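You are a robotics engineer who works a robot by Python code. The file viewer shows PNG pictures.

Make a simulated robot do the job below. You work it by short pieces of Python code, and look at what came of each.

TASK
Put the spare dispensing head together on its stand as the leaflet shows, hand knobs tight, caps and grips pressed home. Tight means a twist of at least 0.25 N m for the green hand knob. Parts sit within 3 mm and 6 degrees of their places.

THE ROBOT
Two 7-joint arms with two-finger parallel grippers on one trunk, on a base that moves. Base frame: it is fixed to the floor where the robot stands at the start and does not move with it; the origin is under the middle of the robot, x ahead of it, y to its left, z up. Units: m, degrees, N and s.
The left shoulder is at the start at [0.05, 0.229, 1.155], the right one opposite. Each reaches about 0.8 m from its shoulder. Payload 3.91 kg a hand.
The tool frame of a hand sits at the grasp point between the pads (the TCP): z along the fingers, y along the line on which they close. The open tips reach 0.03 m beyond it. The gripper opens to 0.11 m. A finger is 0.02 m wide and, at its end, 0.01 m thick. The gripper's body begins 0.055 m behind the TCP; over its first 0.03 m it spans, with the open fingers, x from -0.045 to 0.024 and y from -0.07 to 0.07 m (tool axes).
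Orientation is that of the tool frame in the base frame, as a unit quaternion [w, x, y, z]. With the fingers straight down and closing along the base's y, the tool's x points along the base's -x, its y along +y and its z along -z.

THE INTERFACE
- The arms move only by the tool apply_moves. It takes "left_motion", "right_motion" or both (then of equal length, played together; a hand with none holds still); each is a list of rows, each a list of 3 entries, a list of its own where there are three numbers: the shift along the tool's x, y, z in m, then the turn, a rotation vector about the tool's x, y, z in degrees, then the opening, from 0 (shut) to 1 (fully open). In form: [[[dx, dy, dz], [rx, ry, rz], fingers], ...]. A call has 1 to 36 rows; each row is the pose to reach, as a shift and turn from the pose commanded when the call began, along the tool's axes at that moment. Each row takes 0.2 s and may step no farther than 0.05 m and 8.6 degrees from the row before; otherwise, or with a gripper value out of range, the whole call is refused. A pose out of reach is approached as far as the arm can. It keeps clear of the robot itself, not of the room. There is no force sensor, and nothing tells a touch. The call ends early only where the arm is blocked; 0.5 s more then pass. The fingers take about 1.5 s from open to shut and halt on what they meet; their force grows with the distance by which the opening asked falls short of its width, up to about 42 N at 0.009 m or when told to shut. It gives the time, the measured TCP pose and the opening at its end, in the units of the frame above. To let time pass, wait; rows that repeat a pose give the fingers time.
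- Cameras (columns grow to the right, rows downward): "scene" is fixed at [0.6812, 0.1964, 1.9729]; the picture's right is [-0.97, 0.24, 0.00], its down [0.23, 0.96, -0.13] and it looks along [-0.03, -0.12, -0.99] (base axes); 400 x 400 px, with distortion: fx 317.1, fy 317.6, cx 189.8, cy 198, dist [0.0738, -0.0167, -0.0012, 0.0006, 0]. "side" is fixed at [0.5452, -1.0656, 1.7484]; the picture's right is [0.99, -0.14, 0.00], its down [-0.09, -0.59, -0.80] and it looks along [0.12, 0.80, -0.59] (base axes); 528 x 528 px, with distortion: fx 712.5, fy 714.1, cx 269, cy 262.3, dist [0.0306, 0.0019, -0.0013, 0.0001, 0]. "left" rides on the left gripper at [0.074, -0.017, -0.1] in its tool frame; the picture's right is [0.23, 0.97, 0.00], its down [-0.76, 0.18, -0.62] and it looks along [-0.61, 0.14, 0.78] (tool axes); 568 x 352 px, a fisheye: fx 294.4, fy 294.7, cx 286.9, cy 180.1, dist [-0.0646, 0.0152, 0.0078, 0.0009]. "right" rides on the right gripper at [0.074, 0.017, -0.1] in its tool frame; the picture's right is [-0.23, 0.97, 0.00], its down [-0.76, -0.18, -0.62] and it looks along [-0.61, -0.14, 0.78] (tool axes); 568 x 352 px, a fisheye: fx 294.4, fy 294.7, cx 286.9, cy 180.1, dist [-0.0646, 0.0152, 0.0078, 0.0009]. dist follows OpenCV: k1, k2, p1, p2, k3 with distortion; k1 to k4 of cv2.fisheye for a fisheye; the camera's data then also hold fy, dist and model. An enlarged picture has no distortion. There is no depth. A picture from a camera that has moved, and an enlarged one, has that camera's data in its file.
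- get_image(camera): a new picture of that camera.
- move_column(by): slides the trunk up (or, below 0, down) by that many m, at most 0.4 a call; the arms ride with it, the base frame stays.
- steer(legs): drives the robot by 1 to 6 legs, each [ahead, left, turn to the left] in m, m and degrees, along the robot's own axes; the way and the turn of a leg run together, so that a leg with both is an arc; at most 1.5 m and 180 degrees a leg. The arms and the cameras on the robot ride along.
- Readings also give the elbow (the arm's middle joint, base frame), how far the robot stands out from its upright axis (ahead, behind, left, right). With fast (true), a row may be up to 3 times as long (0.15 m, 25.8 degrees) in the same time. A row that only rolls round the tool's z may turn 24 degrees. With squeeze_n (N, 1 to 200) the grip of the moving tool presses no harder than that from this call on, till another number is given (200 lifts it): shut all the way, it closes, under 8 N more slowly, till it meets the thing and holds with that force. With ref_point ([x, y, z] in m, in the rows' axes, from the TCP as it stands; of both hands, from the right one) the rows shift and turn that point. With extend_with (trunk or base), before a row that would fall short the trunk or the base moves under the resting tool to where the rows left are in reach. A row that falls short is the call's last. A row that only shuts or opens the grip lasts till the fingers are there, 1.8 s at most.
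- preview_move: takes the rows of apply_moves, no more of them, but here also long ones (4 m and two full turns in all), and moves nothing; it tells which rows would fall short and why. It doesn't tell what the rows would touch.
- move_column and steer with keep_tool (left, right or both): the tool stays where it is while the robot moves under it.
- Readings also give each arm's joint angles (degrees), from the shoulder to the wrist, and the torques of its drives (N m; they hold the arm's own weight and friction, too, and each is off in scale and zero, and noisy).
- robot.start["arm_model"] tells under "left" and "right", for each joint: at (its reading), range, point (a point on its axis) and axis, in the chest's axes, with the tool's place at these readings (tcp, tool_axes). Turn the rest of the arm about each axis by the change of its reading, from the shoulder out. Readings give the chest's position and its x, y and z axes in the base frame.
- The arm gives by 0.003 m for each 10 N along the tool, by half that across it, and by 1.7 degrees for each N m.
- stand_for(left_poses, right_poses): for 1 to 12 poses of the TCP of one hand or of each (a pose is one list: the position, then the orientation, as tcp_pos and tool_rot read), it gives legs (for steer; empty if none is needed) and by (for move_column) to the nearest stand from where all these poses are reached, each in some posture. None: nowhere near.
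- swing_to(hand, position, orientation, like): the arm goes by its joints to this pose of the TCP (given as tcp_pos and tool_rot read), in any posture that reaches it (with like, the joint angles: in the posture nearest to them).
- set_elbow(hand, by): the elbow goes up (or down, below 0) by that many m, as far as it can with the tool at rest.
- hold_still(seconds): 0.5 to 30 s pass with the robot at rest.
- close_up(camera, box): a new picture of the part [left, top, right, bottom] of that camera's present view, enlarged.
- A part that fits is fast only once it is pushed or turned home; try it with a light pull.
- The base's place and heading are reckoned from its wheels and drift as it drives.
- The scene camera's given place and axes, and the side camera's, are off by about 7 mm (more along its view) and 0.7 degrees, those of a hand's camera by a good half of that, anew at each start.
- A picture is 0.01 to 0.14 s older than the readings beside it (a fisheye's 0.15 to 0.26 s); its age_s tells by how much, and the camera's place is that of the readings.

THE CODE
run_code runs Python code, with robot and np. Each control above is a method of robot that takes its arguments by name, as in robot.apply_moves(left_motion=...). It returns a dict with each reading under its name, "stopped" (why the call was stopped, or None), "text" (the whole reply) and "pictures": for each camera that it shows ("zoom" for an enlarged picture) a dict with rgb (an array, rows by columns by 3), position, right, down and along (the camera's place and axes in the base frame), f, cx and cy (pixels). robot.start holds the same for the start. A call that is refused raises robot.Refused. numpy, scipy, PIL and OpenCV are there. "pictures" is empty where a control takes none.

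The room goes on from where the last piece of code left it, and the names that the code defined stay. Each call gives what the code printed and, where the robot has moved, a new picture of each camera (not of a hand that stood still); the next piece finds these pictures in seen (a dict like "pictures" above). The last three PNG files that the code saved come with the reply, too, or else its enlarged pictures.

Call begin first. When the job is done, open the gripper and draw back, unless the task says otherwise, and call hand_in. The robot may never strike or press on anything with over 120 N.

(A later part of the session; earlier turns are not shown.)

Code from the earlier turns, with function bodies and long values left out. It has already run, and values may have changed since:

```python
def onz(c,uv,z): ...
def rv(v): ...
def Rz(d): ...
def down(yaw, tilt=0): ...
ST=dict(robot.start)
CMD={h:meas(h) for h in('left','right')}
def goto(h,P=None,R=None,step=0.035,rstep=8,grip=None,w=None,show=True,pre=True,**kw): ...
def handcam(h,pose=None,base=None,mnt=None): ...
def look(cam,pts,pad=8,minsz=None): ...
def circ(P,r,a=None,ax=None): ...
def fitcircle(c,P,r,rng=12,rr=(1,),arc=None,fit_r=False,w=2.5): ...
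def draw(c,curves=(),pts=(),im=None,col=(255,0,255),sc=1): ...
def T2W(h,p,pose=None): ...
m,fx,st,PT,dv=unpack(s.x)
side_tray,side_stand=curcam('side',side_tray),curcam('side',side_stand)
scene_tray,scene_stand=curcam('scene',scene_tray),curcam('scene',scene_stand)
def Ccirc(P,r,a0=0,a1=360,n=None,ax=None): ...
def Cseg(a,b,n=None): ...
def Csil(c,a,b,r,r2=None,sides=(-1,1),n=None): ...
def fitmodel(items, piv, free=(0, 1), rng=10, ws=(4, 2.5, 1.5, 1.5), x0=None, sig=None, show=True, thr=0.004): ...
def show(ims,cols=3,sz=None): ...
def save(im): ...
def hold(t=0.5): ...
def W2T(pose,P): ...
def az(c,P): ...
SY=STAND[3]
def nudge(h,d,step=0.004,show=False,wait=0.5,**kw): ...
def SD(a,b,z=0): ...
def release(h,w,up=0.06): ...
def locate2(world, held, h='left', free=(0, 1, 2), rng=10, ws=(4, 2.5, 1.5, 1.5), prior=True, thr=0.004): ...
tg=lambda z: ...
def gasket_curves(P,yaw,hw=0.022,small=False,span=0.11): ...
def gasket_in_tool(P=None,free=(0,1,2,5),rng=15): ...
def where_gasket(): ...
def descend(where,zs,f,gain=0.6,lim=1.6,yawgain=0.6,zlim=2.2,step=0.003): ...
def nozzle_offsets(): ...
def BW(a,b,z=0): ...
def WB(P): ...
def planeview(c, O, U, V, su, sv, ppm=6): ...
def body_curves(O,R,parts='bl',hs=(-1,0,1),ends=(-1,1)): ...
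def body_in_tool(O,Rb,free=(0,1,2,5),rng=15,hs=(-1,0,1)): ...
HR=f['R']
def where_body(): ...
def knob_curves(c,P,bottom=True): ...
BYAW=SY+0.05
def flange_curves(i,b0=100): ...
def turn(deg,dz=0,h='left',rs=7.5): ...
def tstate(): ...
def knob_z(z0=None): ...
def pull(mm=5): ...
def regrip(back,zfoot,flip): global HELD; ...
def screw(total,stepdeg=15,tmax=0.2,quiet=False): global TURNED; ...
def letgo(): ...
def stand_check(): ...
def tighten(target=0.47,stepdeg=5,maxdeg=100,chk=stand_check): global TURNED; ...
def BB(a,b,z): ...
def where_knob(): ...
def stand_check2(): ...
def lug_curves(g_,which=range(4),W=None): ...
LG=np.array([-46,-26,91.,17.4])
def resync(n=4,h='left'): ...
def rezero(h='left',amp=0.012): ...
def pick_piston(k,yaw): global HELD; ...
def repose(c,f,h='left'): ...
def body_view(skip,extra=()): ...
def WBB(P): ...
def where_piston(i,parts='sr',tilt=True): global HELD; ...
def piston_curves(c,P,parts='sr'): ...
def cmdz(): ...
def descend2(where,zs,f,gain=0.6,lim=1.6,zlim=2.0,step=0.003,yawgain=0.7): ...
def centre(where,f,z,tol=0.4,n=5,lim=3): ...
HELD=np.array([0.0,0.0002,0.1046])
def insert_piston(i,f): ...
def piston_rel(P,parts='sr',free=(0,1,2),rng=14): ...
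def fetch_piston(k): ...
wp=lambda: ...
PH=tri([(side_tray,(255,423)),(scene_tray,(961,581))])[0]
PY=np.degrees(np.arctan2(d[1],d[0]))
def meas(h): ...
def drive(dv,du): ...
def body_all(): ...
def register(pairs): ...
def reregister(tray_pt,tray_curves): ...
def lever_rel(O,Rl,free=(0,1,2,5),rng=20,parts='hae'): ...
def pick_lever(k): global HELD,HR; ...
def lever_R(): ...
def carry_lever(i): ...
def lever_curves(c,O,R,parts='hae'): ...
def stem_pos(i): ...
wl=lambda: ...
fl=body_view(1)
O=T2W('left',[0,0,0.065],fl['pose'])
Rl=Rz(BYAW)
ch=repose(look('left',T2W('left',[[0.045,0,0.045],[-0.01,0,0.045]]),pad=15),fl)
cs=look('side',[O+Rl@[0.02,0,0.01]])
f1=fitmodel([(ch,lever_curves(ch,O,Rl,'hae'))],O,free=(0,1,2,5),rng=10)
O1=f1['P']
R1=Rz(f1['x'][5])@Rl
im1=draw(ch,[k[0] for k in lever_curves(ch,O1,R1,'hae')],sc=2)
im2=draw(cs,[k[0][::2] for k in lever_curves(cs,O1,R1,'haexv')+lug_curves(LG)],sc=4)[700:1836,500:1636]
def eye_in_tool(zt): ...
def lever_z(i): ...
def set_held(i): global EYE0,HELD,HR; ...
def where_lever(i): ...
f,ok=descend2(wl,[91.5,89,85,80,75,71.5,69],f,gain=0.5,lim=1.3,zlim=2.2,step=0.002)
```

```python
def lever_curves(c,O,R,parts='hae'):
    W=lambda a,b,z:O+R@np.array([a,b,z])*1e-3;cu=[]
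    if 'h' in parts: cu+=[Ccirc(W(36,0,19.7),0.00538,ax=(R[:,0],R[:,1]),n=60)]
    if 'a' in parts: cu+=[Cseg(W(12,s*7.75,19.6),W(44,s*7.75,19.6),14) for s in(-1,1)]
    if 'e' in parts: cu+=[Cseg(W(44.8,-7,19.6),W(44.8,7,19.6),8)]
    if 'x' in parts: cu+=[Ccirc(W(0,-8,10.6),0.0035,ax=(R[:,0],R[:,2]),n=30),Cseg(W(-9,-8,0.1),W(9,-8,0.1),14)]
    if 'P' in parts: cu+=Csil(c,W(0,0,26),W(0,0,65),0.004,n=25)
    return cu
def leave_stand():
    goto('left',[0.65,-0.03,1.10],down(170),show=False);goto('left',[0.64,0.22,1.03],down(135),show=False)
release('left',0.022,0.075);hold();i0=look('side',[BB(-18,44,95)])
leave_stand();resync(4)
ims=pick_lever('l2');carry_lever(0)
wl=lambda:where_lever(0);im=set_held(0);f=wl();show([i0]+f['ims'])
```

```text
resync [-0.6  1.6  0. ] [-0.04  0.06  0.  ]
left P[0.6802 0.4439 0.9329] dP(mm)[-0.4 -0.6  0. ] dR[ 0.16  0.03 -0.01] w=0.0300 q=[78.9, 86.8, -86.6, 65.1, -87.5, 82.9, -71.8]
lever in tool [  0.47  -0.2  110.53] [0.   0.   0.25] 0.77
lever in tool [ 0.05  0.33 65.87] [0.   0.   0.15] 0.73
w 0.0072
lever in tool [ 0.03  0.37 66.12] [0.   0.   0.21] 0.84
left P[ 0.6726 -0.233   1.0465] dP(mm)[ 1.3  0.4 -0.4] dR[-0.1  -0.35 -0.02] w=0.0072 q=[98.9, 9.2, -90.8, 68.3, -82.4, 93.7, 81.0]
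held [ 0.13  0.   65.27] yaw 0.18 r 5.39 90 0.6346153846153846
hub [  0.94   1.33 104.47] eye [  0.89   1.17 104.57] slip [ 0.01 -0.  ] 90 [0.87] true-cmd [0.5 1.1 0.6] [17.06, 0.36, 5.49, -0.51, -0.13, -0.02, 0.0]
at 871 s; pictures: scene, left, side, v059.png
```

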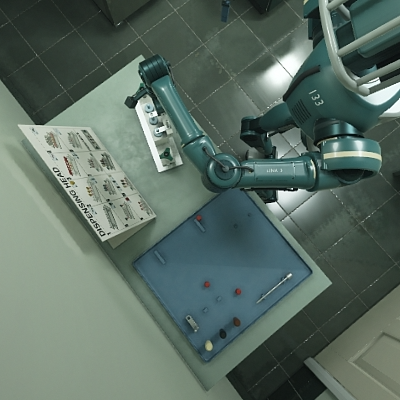

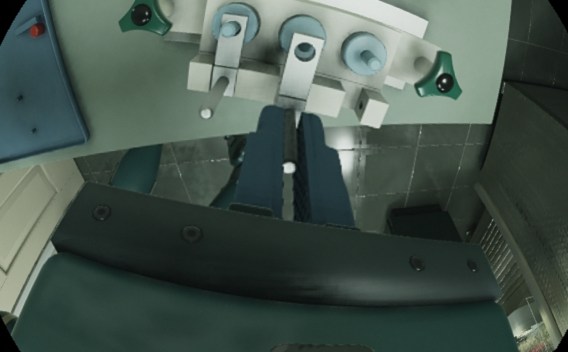

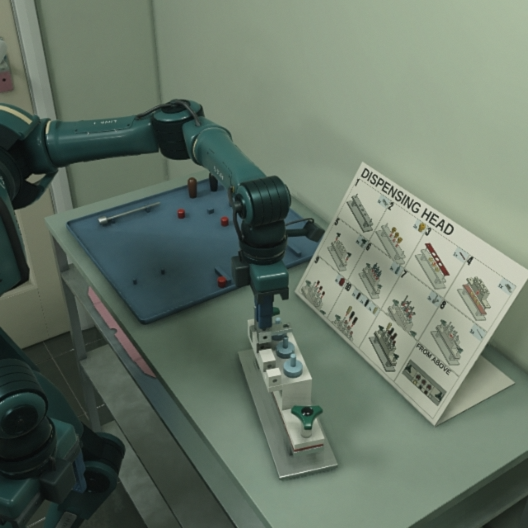

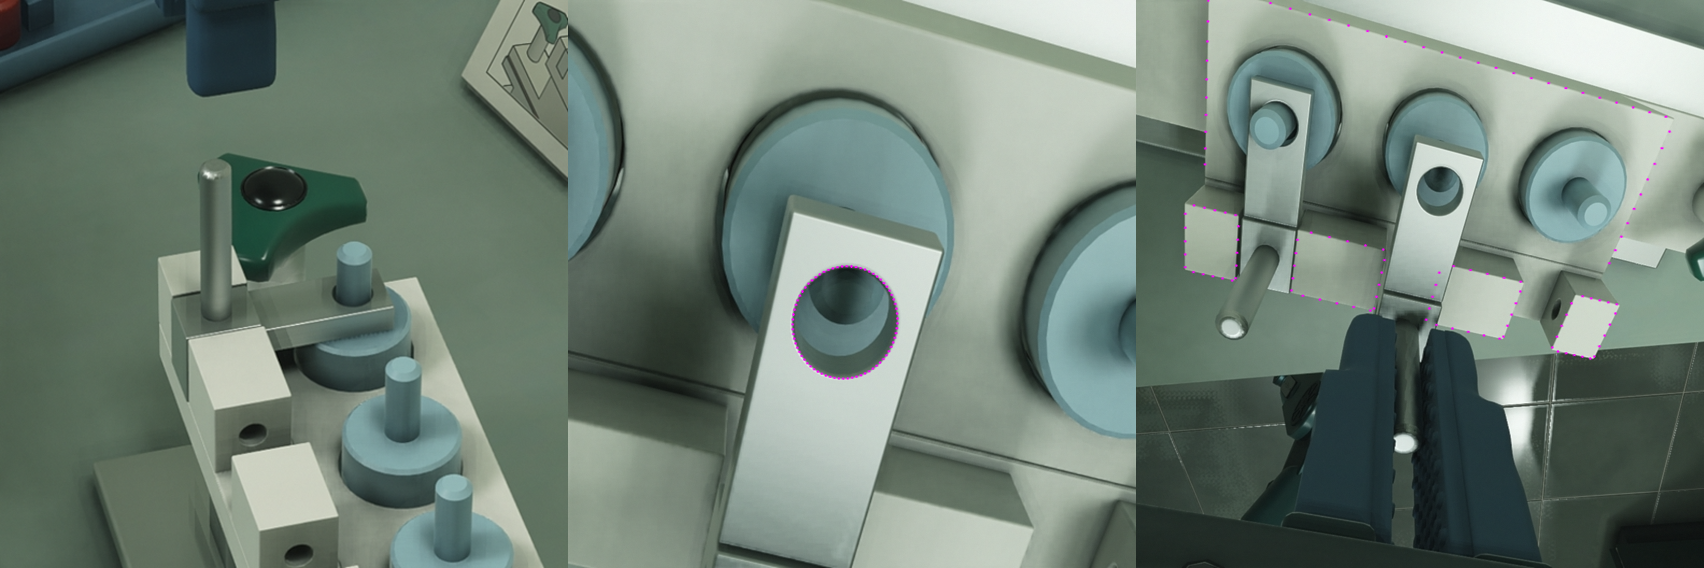

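```python
def seat_lever(i,f):
    wl=lambda:where_lever(i)
    f,ok=descend2(wl,[96],f,lim=2.5)
    if not ok: return f,ok
    f,ok=centre(wl,f,93.5,tol=0.45,n=3)
    if abs(f['e'][1])>0.6 or abs(f['e'][0])>0.9: return f,False
    return descend2(wl,[91.5,89,85,80,75,71.5,69],f,gain=0.4,lim=1.3,zlim=2.2,step=0.002)
f,ok=seat_lever(0,f);print(ok);show(f['ims']+[look('side',[BB(-18,0,85)])])
```

```text
hub [-0.57 -0.11 95.92] eye [-0.54 -0.01 95.89] slip [ 0.01 -0.01] 90 [0.86] true-cmd [-0.1  0.2 -0.1] [16.73, 0.88, 5.27, -0.57, -0.1, 0.0, 0.03]
hub [-0.2  -0.87 94.12] eye [-0.15 -0.79 94.05] slip [ 0.01 -0.01] 90 [0.87] true-cmd [ 0.1 -0.6  0.6] [16.57, 1.3, 5.4, -0.75, -0.09, -0.01, 0.03]
hub [ 0.4   0.33 93.59] eye [ 0.43  0.45 93.56] slip [ 0. -0.] 90 [0.87] true-cmd [0.5 0.2 0.1] [16.76, 0.12, 5.24, -0.52, -0.11, -0.02, 0.04]
hub [ 0.41  0.16 90.71] eye [ 0.43  0.24 90.68] slip [0. 0.] 90 [0.86] true-cmd [ 0.6  0.1 -0.8] [16.87, 0.73, 5.47, -0.46, -0.07, -0.03, 0.04]
hub [ 0.51 -0.36 88.63] eye [ 0.55  0.03 88.57] slip [ 0.   -0.01] 90 [0.86] true-cmd [ 1.  -0.4 -0.4] [16.77, 1.18, 5.35, -0.45, -0.18, -0.2, 0.05]
hub [-0.07  0.38 84.61] eye [-0.05  0.76 84.54] slip [-0.01  0.01] 90 [0.84] true-cmd [ 0.6  0.3 -0.4] [16.7, 1.13, 5.4, -0.71, -0.1, 0.05, 0.01]
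hub [-0.52  0.54 79.75] eye [-0.5   0.55 79.75] slip [0.02 0.07] 90 [0.87] true-cmd [-0.1  0.5 -0.2] [16.81, 0.44, 5.26, -0.64, -0.14, 0.11, 0.0]
hub [ 0.14 -0.35 75.25] eye [ 0.09 -0.29 75.26] slip [-0.05 -0.02] 69 [0.89] true-cmd [ 0.5 -0.2  0.2] [17.17, -0.42, 5.56, -0.44, -0.05, -0.22, 0.02]
hub [-0.75 -0.02 71.72] eye [-0.78  0.29 71.73] slip [-0.02  0.02] 63 [0.86] true-cmd [-0.4 -0.1  0.2] [16.64, 0.54, 5.41, -0.53, -0.1, 0.01, 0.02]
hub [-0.34  0.42 69.87] eye [-0.35  0.72 69.87] slip [-0.    0.05] 59 [0.88] true-cmd [-0.3  0.4  0.9] [15.24, 1.21, 4.36, -0.48, -0.15, 0.19, 0.05]
True
at 886 s; pictures: scene, left, side, v060.png
```

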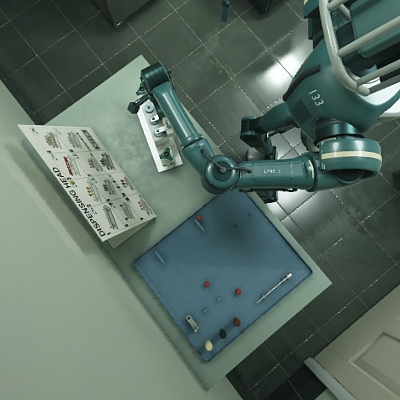

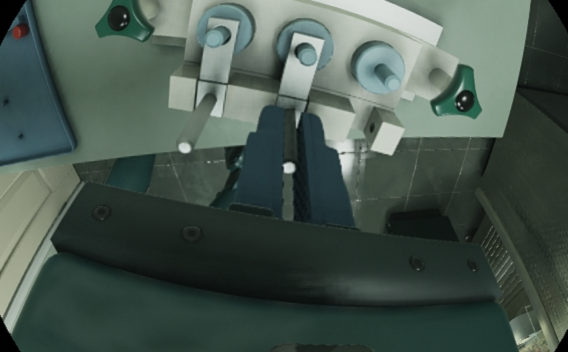

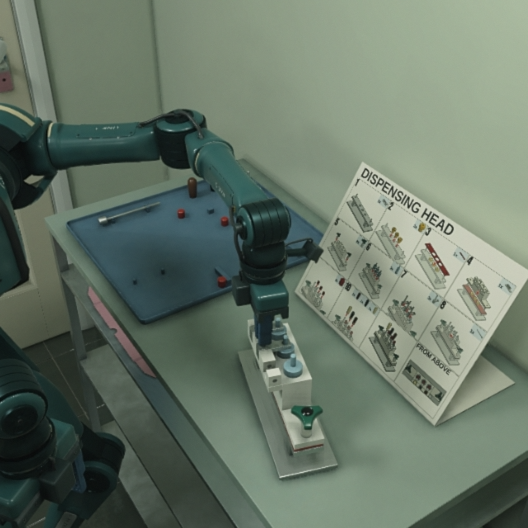

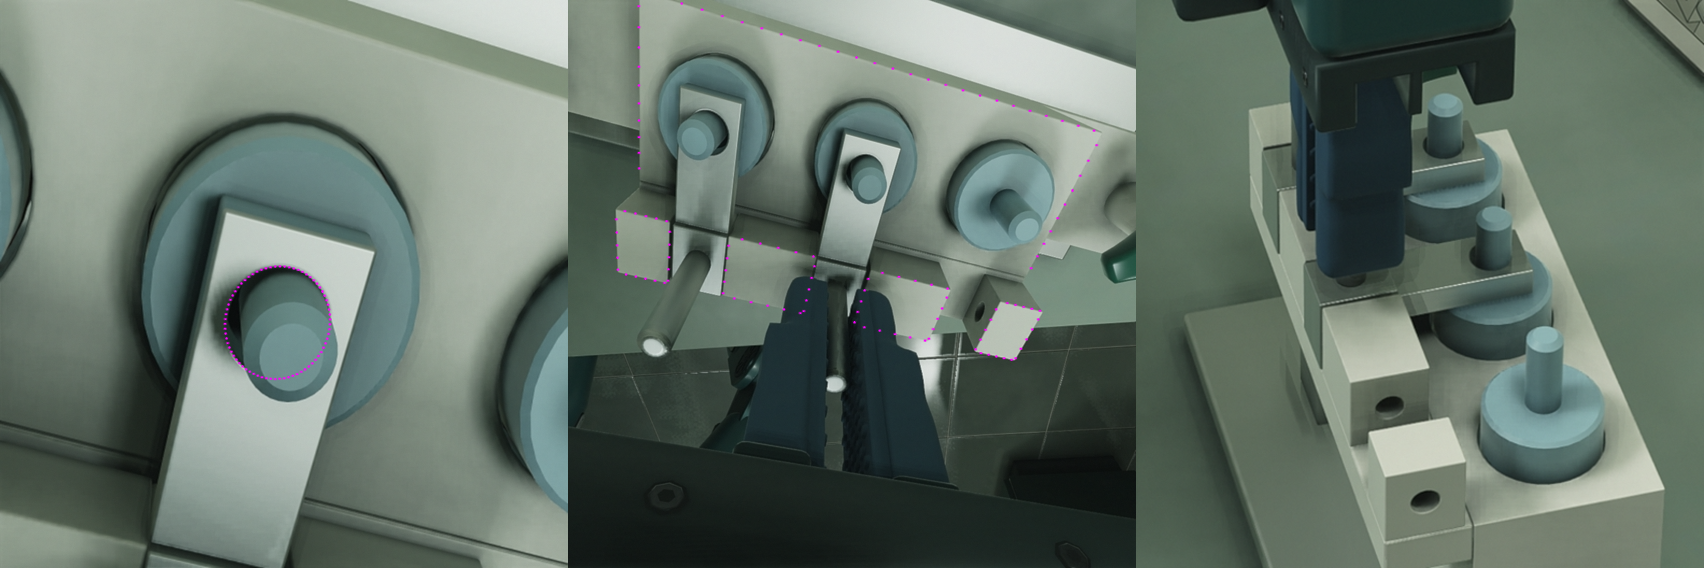

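```python
release('left',0.022,0.08);leave_stand();resync(3)
ims=pick_lever('l3');carry_lever(-1)
im=set_held(-1);f=where_lever(-1)
assert abs(HELD[2]-0.065)<0.002 and abs(HELD[0])<0.002
f,ok=seat_lever(-1,f);print(ok);show(f['ims']+[look('side',[BB(-18,-44,85)])])
```

```text
resync [-1.  -0.8  0.4] [-0.   -0.02  0.04]
left P[0.7349 0.4725 0.9321] dP(mm)[-0.3  2.9 -0.8] dR[-0.16 -0.03 -0.14] w=0.0305 q=[80.9, 70.6, -86.8, 34.6, -87.2, 84.5, -86.5]
lever in tool [  1.36  -0.05 109.88] [0.   0.   0.56] 0.67
lever in tool [ 0.59  0.88 66.44] [0.  0.  0.6] 0.65
lever in tool [ 0.1  -0.3  64.88] [0.   0.   0.56] 0.66
w 0.0072
lever in tool [-0.03 -0.39 64.67] [ 0.    0.   -0.18] 0.66
left P[ 0.6772 -0.2775  1.0461] dP(mm)[0.9 0.4 0.6] dR[ 0.25 -0.33 -0.18] w=0.0072 q=[98.4, -0.8, -91.1, 54.4, -82.8, 93.9, 77.4]
held [ 0.16  0.   63.61] yaw -0.68 r 5.38 90 0.6826923076923077
hub [  1.36   0.38 104.36] eye [  1.26   0.82 104.47] slip [-0.04  0.03] 90 [0.79] true-cmd [0.9 0.8 0.3] [17.45, 1.08, 4.69, -0.57, -0.13, -0.03, 0.04]
hub [ 0.37  0.32 96.09] eye [ 0.27  0.77 96.2 ] slip [-0.04  0.03] 90 [0.76] true-cmd [0.7 0.9 0.1] [17.24, 1.4, 4.67, -0.43, -0.1, -0.06, 0.01]
hub [ 0.98 -0.27 92.62] eye [ 0.94 -0.05 92.62] slip [-0.04  0.03] 90 [0.74] true-cmd [ 1.8  0.6 -0.9] [17.56, 1.45, 4.67, -0.46, -0.09, -0.01, 0.02]
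hub [-0.18 -0.85 93.5 ] eye [-0.21 -0.63 93.51] slip [-0.03  0.03] 90 [0.74] true-cmd [ 1.3 -0.2  0. ] [17.06, 0.45, 4.83, -0.72, -0.12, -0.05, 0.06]
hub [-1.18 -0.55 93.03] eye [-1.21 -0.32 93.03] slip [-0.03  0.03] 90 [0.72] true-cmd [ 0.2 -0.5 -0.5] [17.1, 1.11, 4.52, -0.73, -0.11, -0.05, 0.04]
False
at 924 s; pictures: scene, left, side, v061.png
```

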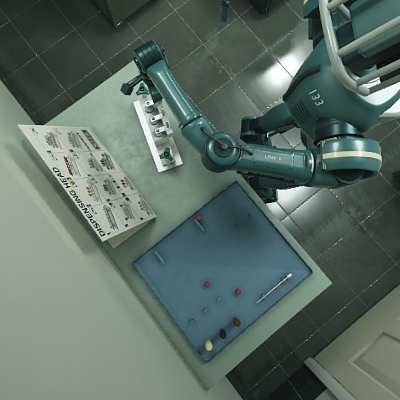

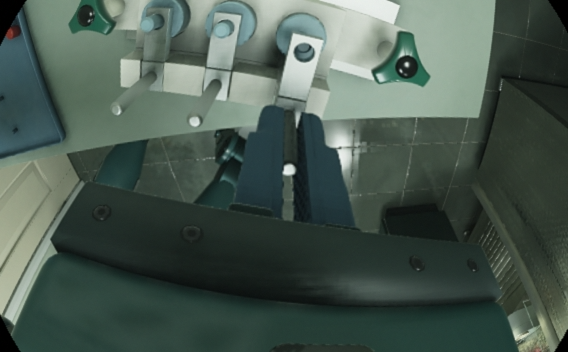

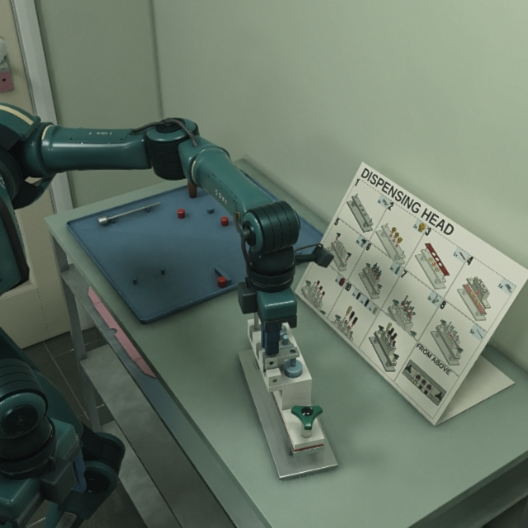

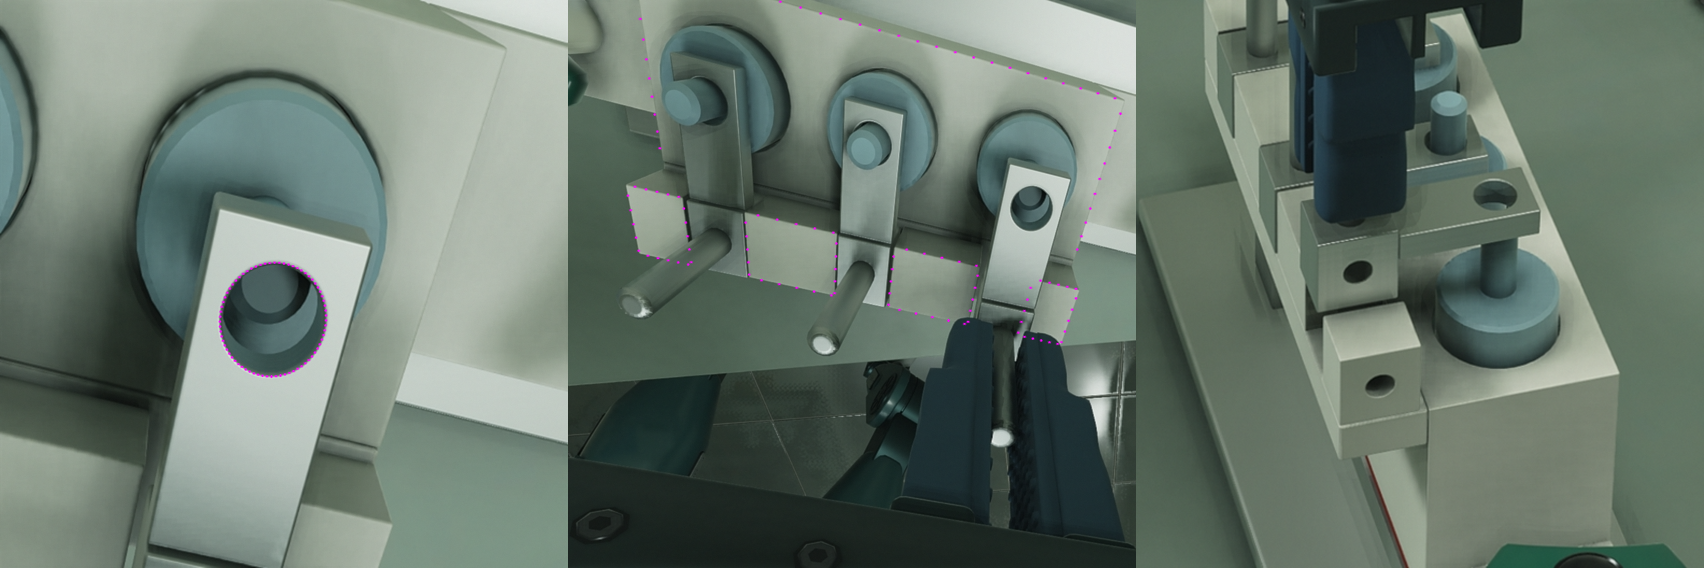

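```python
wl=lambda:where_lever(-1)
f,ok=centre(wl,f,93.5,tol=0.5,n=6);print(ok)
if abs(f['e'][1])<0.55 and abs(f['e'][0])<0.8:
    f,ok=descend2(wl,[91.5,89,85,80,75,71.5,69],f,gain=0.4,lim=1.3,zlim=2.2,step=0.002);print(ok)
show(f['ims']+[look('side',[BB(-18,-44,85)])])
```

```text
hub [ 0.36  0.1  93.47] eye [ 0.32  0.34 93.47] slip [-0.04  0.03] 90 [0.74] true-cmd [ 1.  -0.1 -0. ] [17.38, 0.64, 4.56, -0.54, -0.14, -0.04, 0.0]
True
hub [ 0.45  0.63 92.24] eye [ 0.41  0.88 92.24] slip [-0.04  0.02] 90 [0.73] true-cmd [1.2 0.5 0.7] [16.19, 0.33, 4.48, -0.22, 0.03, -0.12, 0.02]
hub [ 0.42  0.57 92.2 ] eye [ 0.36  0.82 92.24] slip [-0.04  0.01] 90 [0.74] true-cmd [1.2 0.7 3.2] [13.71, 0.5, 3.19, -0.33, 0.05, -0.1, 0.03]
HALT
False
at 927 s; pictures: scene, side, v062.png
```

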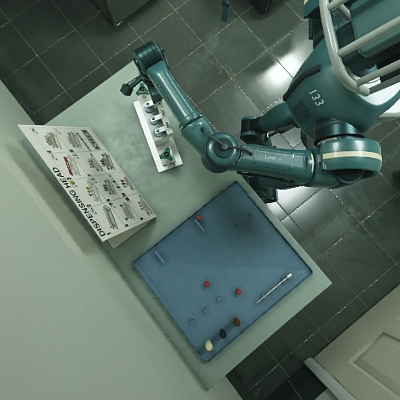

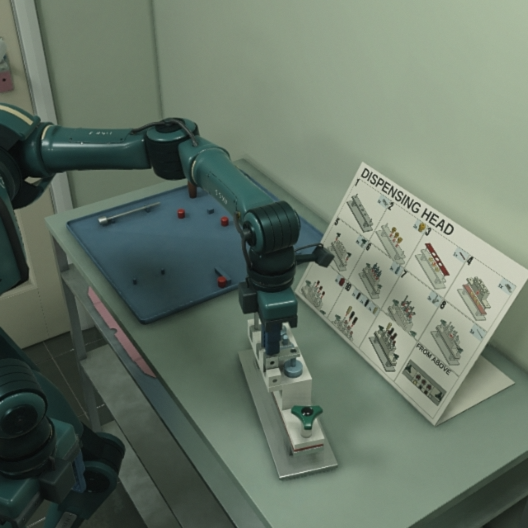

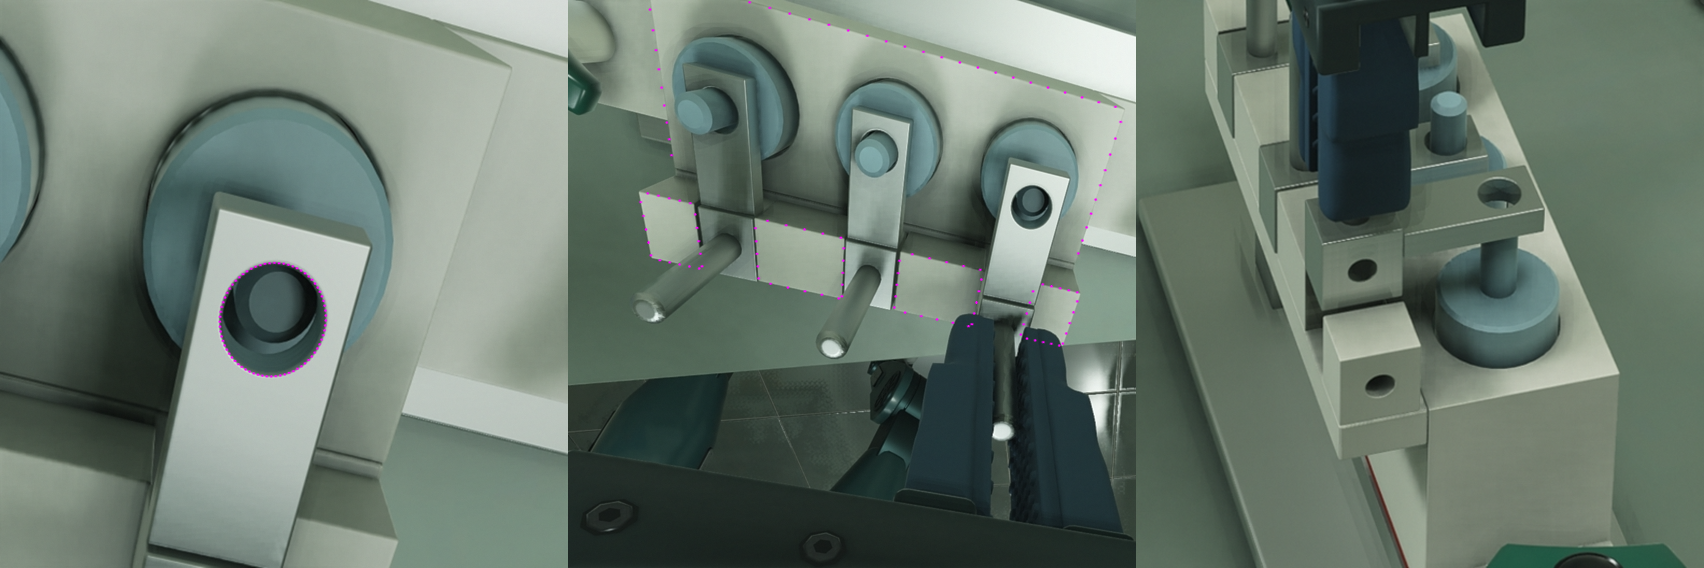

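```python
nudge('left',SD(0,0,4.0));nudge('left',SD(-0.2,-0.6,0));f=wl()
for it in range(4):
    if -0.55<f['e'][1]<0.15: break
    nudge('left',SD(0,-0.6*(f['e'][1]+0.2),0));f=wl()
nudge('left',SD(0,0,90-cmdz()),step=0.0015);f=wl()
if f['e'][2]<91.3: f,ok=descend2(wl,[86,80,75,71.5,69.3],f,gain=0.4,lim=1.3,zlim=2.2,step=0.002);print(ok)
show(f['ims']+[look('side',[BB(-18,-44,85)])])
```

```text
hub [ 0.28  0.38 93.09] eye [ 0.25  0.63 93.06] slip [-0.04  0.02] 90 [0.74] true-cmd [1.4 1.1 0.1] [17.05, 0.47, 4.67, -0.39, -0.09, -0.03, 0.02]
hub [-0.11 -0.64 92.71] eye [-0.12 -0.41 92.68] slip [-0.03  0.02] 90 [0.73] true-cmd [ 1.1  0.4 -0.3] [16.89, 1.29, 4.36, -0.68, -0.13, 0.0, 0.02]
hub [-0.57  0.73 93.45] eye [-0.6   0.98 93.42] slip [-0.04  0.02] 90 [0.73] true-cmd [0.5 1.4 0.4] [16.98, 0.34, 4.75, -0.58, -0.12, -0.01, 0.01]
hub [-0.8  -0.32 92.86] eye [-0.81 -0.08 92.83] slip [-0.03  0.02] 90 [0.74] true-cmd [ 0.3  0.9 -0.1] [16.85, 0.45, 4.6, -0.76, -0.13, -0.03, 0.02]
hub [ 0.56  0.17 90.35] eye [ 0.54  0.4  90.32] slip [-0.04  0.02] 90 [0.75] true-cmd [1.6 1.6 0.3] [16.99, 1.18, 4.61, -0.49, -0.14, -0.02, 0.04]
hub [-0.18 -0.65 86.  ] eye [-0.2  -0.41 85.97] slip [-0.04  0.01] 90 [0.74] true-cmd [1.2 0.8 0. ] [16.75, 1.12, 4.58, -0.4, -0.1, -0.19, 0.03]
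hub [-0.39 -0.65 79.92] eye [-0.39 -0.36 79.89] slip [-0.02 -0.03] 90 [0.74] true-cmd [ 0.9  0.5 -0.1] [17.02, 1.2, 4.69, -0.44, -0.06, -0.12, 0.02]
hub [ 0.4  -0.63 74.53] eye [ 0.17 -0.28 74.5 ] slip [-0.25 -0.09] 65 [0.72] true-cmd [ 1.6  0.3 -0.5] [17.46, 1.13, 4.75, -0.4, -0.11, -0.08, 0.02]
hub [-0.16  0.2  70.6 ] eye [-0.23  0.4  70.57] slip [-0.08  0.05] 58 [0.73] true-cmd [ 1.1  0.9 -0.9] [17.02, 1.66, 4.24, -0.58, -0.18, 0.2, 0.06]
hub [ 0.56  0.17 70.16] eye [ 0.42  0.4  70.2 ] slip [-0.12  0.04] 57 [0.73] true-cmd [1.6 1.  0.9] [15.13, 0.54, 3.75, 0.14, 0.17, 0.2, 0.02]
True
at 942 s; pictures: scene, left, side, v063.png
```

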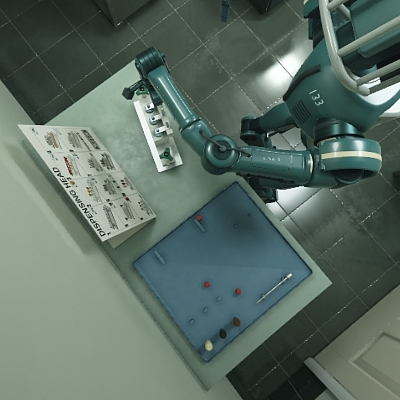

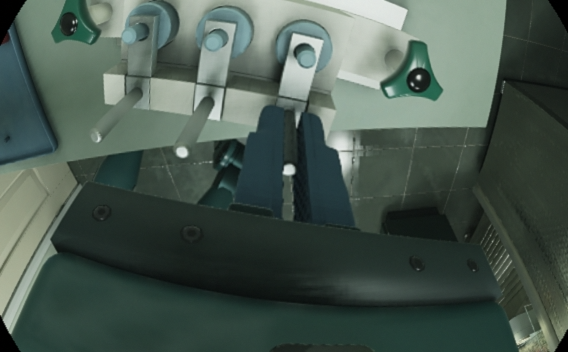

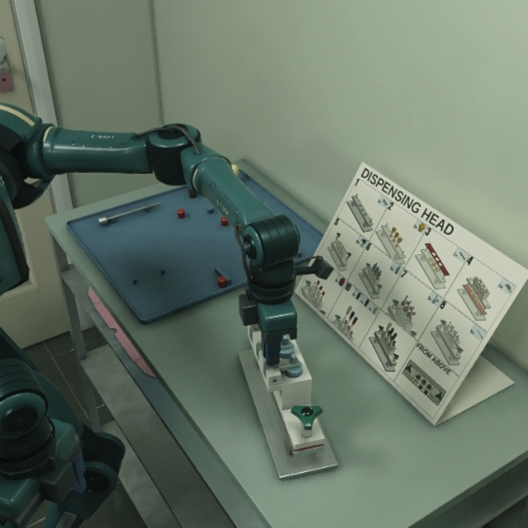

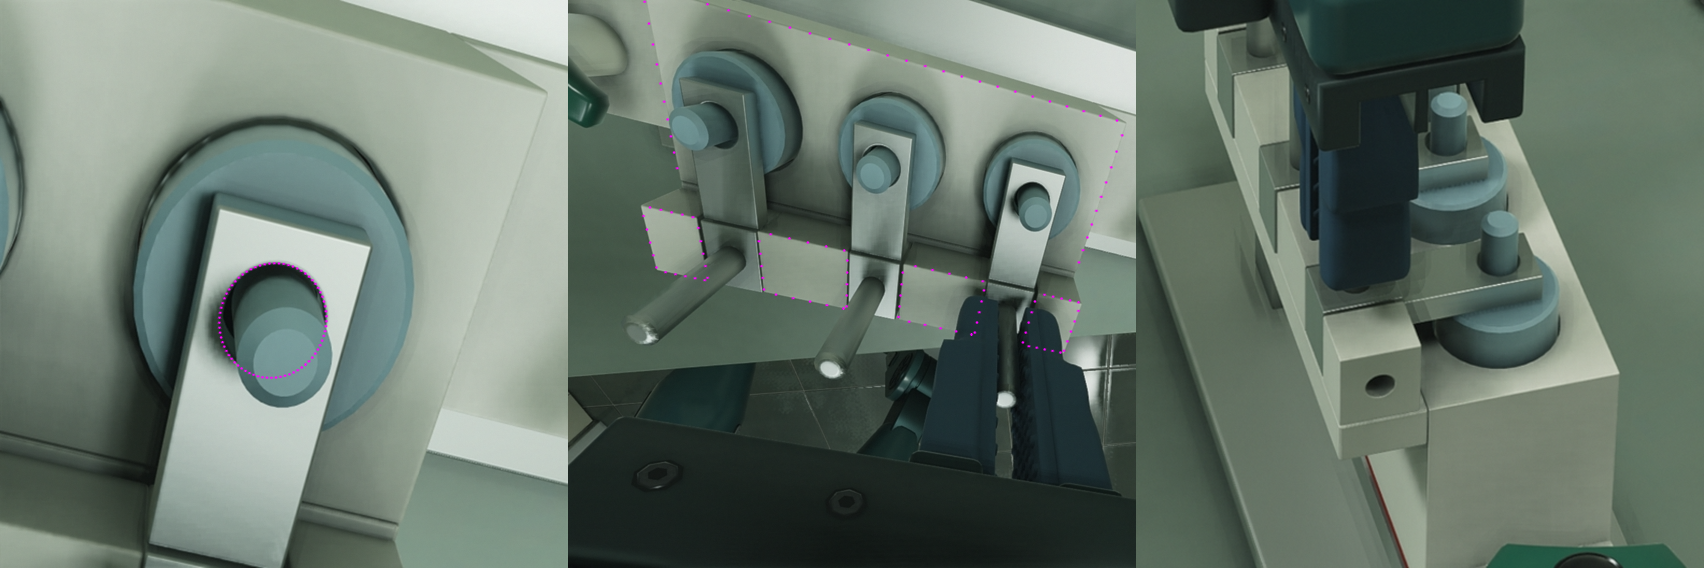

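```python
nudge('left',SD(-0.5,0,1.0));f=wl()
release('left',0.022,0.075);goto('left',BB(-45,0,190),down(SY+180),grip=1.0);hold()
ch,cu=body_all();fl=locate2([(ch,cu)],[],free=(0,1,2,5),rng=8);print(fl['inl'])
c2=repose(look('left',[BB(-46,-60,91),BB(10,60,91),BB(-46,60,91),BB(10,-60,91)],pad=3),fl)
im=planeview(c2,BB(0,0,91),-Rz(BYAW)[:,1],Rz(BYAW)[:,0],(-72,72),(-52,14),ppm=9);save(im)
show([look('side',[BB(-18,0,100)],minsz=100)])
```

```text
hub [-0.68 -0.18 70.19] eye [-0.85  0.08 70.19] slip [-0.17  0.  ] 61 [0.73] true-cmd [ 1.   0.5 -0.1] [16.53, -0.25, 4.56, -0.33, 0.05, -0.03, 0.01]
left P[ 0.6617 -0.2352  1.0669] dP(mm)[-0.6 -0.4 -0.9] dR[ 0.12 -0.11 -0.06] w=0.0836 q=[100.6, 8.9, -89.5, 68.9, -81.1, 95.8, 82.4]
[0.79]
at 948 s; pictures: scene, left, side, v064.png, v065.png
```

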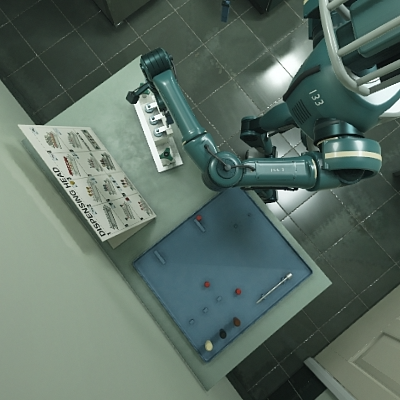

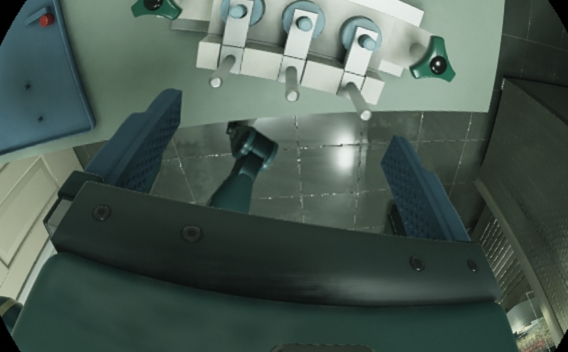

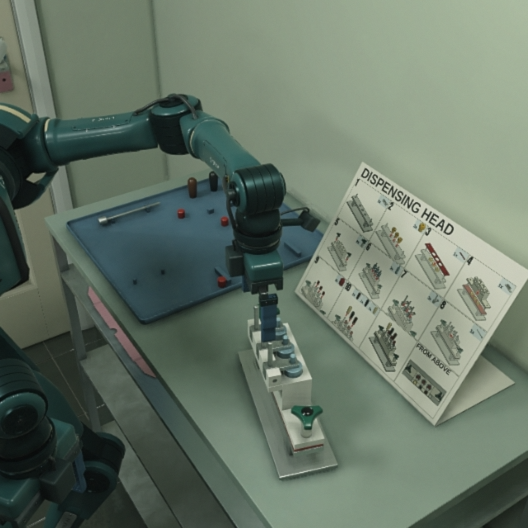

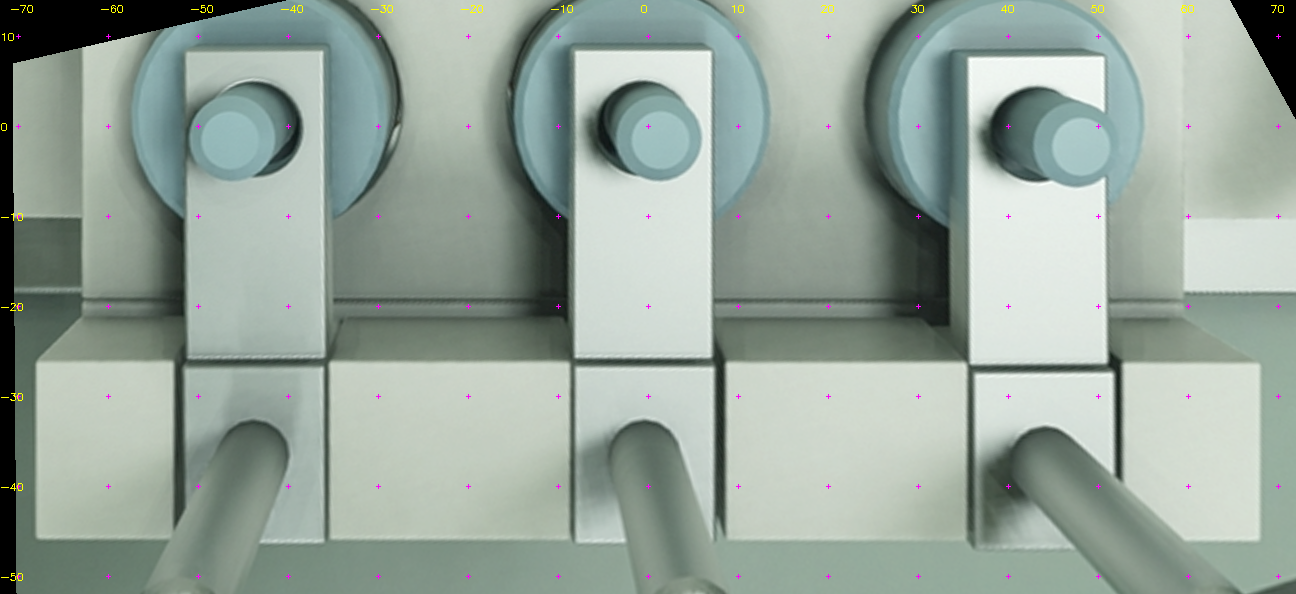

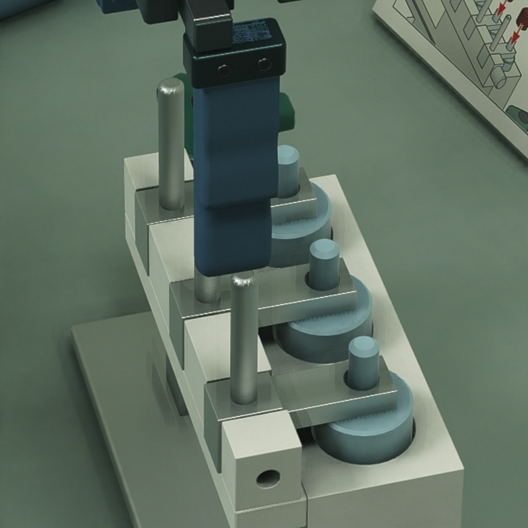

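```python
goto('left',[0.62,-0.03,1.10],down(180),show=False);goto('left',[0.60,0.14,1.08],down(180),show=False)
drive(-0.003,-0.185);rezero()
def cap_curves(c,P,parts='tsb'):  # P: centre of the bottom
    P=np.array(P);a=az(c,P);Z=lambda z:P+[0,0,z*1e-3];cu=[]
    if 't' in parts: cu+=[Ccirc(Z(15.5),0.0088,a+110,a+250)]
    if 's' in parts: cu+=Csil(c,Z(2),Z(14),0.0088,n=14)
    if 'b' in parts: cu+=[Ccirc(Z(0.5),0.0088,a-75,a+75)]
    return cu
CP={}
for k,g0 in (('c1',PT['c1']),('c2',PT['c2']),('c3',onz(scene_tray,(660,676),0.8415))):
    P=np.r_[g0[:2],0.8249];cs=look('side',[P]);cc=look('scene',[P]);f=fitmodel([(cs,cap_curves(cs,P)),(cc,cap_curves(cc,P,'t'))],P,rng=6);CP[k]=f['P']
def reregister(tray_pt,tray_curves,yaw=130):
    goto('left',BB(-20,0,200),down(SY+180),grip=1.0,show=False);hold(1)
    ch,cu=body_all();ch=handcam('left',meas('left'),ch);f1=fitmodel([(ch,cu)],BB(0,0,80),free=(0,1,2,5),rng=30,sig=[15,15,1,1,1,2])
    goto('left',[0.64,0.05,1.08],down(170),show=False)
    goto('left',np.r_[tray_pt[:2],0.96],down(yaw),show=False);hold()
    ch=handcam('left',meas('left'),look('left',[tray_pt],minsz=120));f2=fitmodel([(ch,tray_curves(ch))],tray_pt,free=(0,1),rng=45,sig=[15,15,1,1,1,2])
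    if f1['inl']>0.5 and f2['inl']>0.4: register([(BB(0,0,80),f1['P']),(tray_pt,f2['P'])])
    else: print('NOT registered')
    return f1['ims']+f2['ims']
ims=reregister(CP['c3'],lambda c:cap_curves(c,CP['c3']),200);show(ims)
```

```text
[  0.162   -0.1067 -15.2   ] [0.2349, -0.2712, -15.5]
resync [-0.2 -1.4  0.4] [ 0.1  -0.09  0.11]
fit [ 0.21 -0.27  0.    0.    0.    0.  ] P [0.634  0.1153 0.8249] inl 0.74 mad 0.43
fit [-0.27  0.44  0.    0.    0.    0.  ] P [0.6625 0.3458 0.8249] inl 0.66 mad 0.18
fit [-0.21  0.97  0.    0.    0.    0.  ] P [0.5633 0.3943 0.8249] inl 0.67 mad 0.15
fit [-1.32 -0.67  0.73  0.    0.   -0.19] P [ 0.7057 -0.2304  0.9585] inl 0.92 mad 0.18
fit [-0.01 -0.25  0.    0.    0.    0.  ] P [0.5633 0.394  0.8249] inl 0.67 mad 0.31
register 0.123 [0.7 0.5] res [[0.0, -0.1], [-0.0, 0.1]]
at 967 s; pictures: scene, right, left, side, v066.png
```

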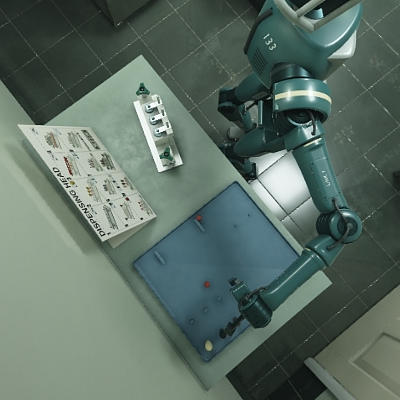

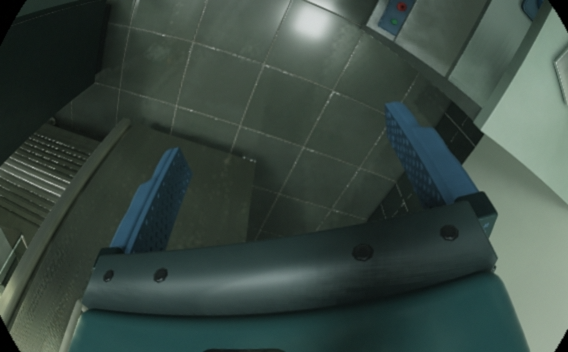

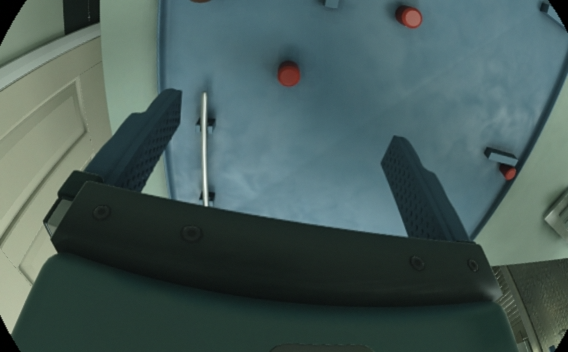

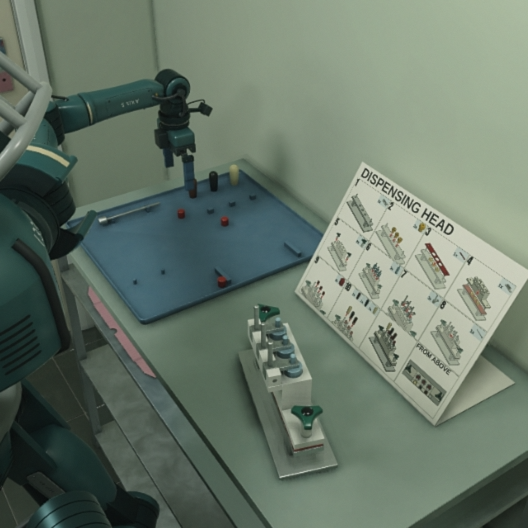

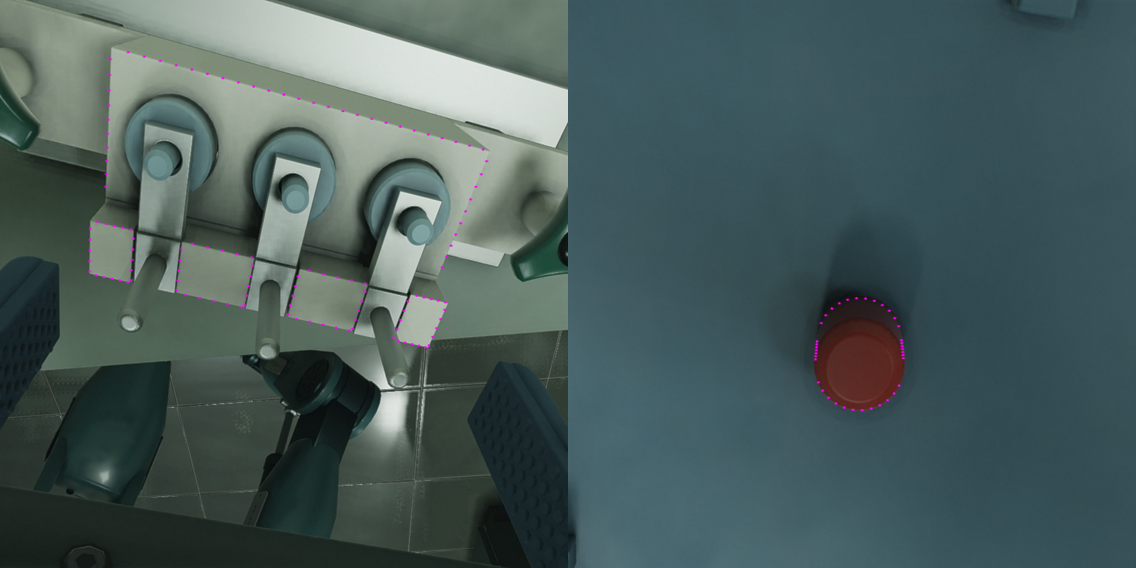

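```python
def pin_curves(c,O,R,parts='hs',s0=12,s1=143):
    W=lambda x:O+R[:,0]*x*1e-3;cu=[]
    if 'h' in parts: cu+=Csil(c,W(-6),W(7),0.009,n=12)
    if 's' in parts: cu+=Csil(c,W(s0),W(s1),0.0031,n=max(10,int((s1-s0)/2.5)))
    if 't' in parts: cu+=Csil(c,W(144.8),W(148.5),0.003,0.0015,n=6)
    return cu
O=np.r_[PH[:2],0.8365];Rp=Rz(PY);cs=look('side',[O,O+Rp[:,0]*0.15],pad=10);cc=look('scene',[O,O+Rp[:,0]*0.15],pad=6)
f=fitmodel([(c,pin_curves(c,O,Rp,'hst')) for c in(cs,cc,side_tray)],O+Rp[:,0]*0.07,free=range(6),rng=4,sig=[1,1,1,.3,.3,.3]);PO=f['T'](O);PR=rv(np.radians(f['x'][3:]))@Rp;print(PO,PR[:,0])
PY=np.degrees(np.arctan2(PR[1,0],PR[0,0]));R=down(PY);Pg=PO-Rz(PY)[:,0]*0.003+[0,0,0.0225]
goto('left',[0.48,0.40,0.96],down(290),grip=0.036/0.11);print(ST['left_elbow'])
goto('left',Pg+[0,0,0.06],R);goto('left',Pg+[0,0,0.03],R,step=0.01);hold()
c=look('left',[PO,PO+PR[:,0]*0.04],pad=25);f2=fitmodel([(c,pin_curves(c,PO,PR,'hs',28,60))],PO,free=(0,1,5),rng=15,sig=[1.5,1.5,1,1,1,1]);show(f['ims'][:2]+f2['ims'])
```

```text
fit [ 0.92 -3.05  1.57 -0.06  0.25  0.11] P [0.4437 0.4102 0.8381] inl 0.54 mad 0.36
[0.3803 0.3806 0.8384] [ 0.9066  0.422  -0.0044]
left P[0.4787 0.4005 0.9628] dP(mm)[-1.3  0.5  2.8] dR[ 0.09 -0.07  0.02] w=0.0359 q=[100.8, 130.4, -93.8, 83.1, -97.5, 93.4, 78.1]
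[0.2337, 0.2214, 1.1341]
left P[0.3772 0.3786 0.9206] dP(mm)[-0.4 -0.8 -0.3] dR[0.11 0.02 0.06] w=0.0359 q=[93.9, 146.8, -99.9, 93.1, -93.9, 82.4, 167.2]
left P[0.3768 0.3807 0.8915] dP(mm)[-0.8  1.3  0.6] dR[ 0.11  0.02 -0.07] w=0.0359 q=[95.9, 146.2, -104.5, 91.5, -95.5, 79.0, 166.7]
fit [-0.47  2.01  0.    0.    0.    0.34] P [0.3798 0.3827 0.8384] inl 0.71 mad 0.28
at 975 s; pictures: scene, left, side, v067.png
```

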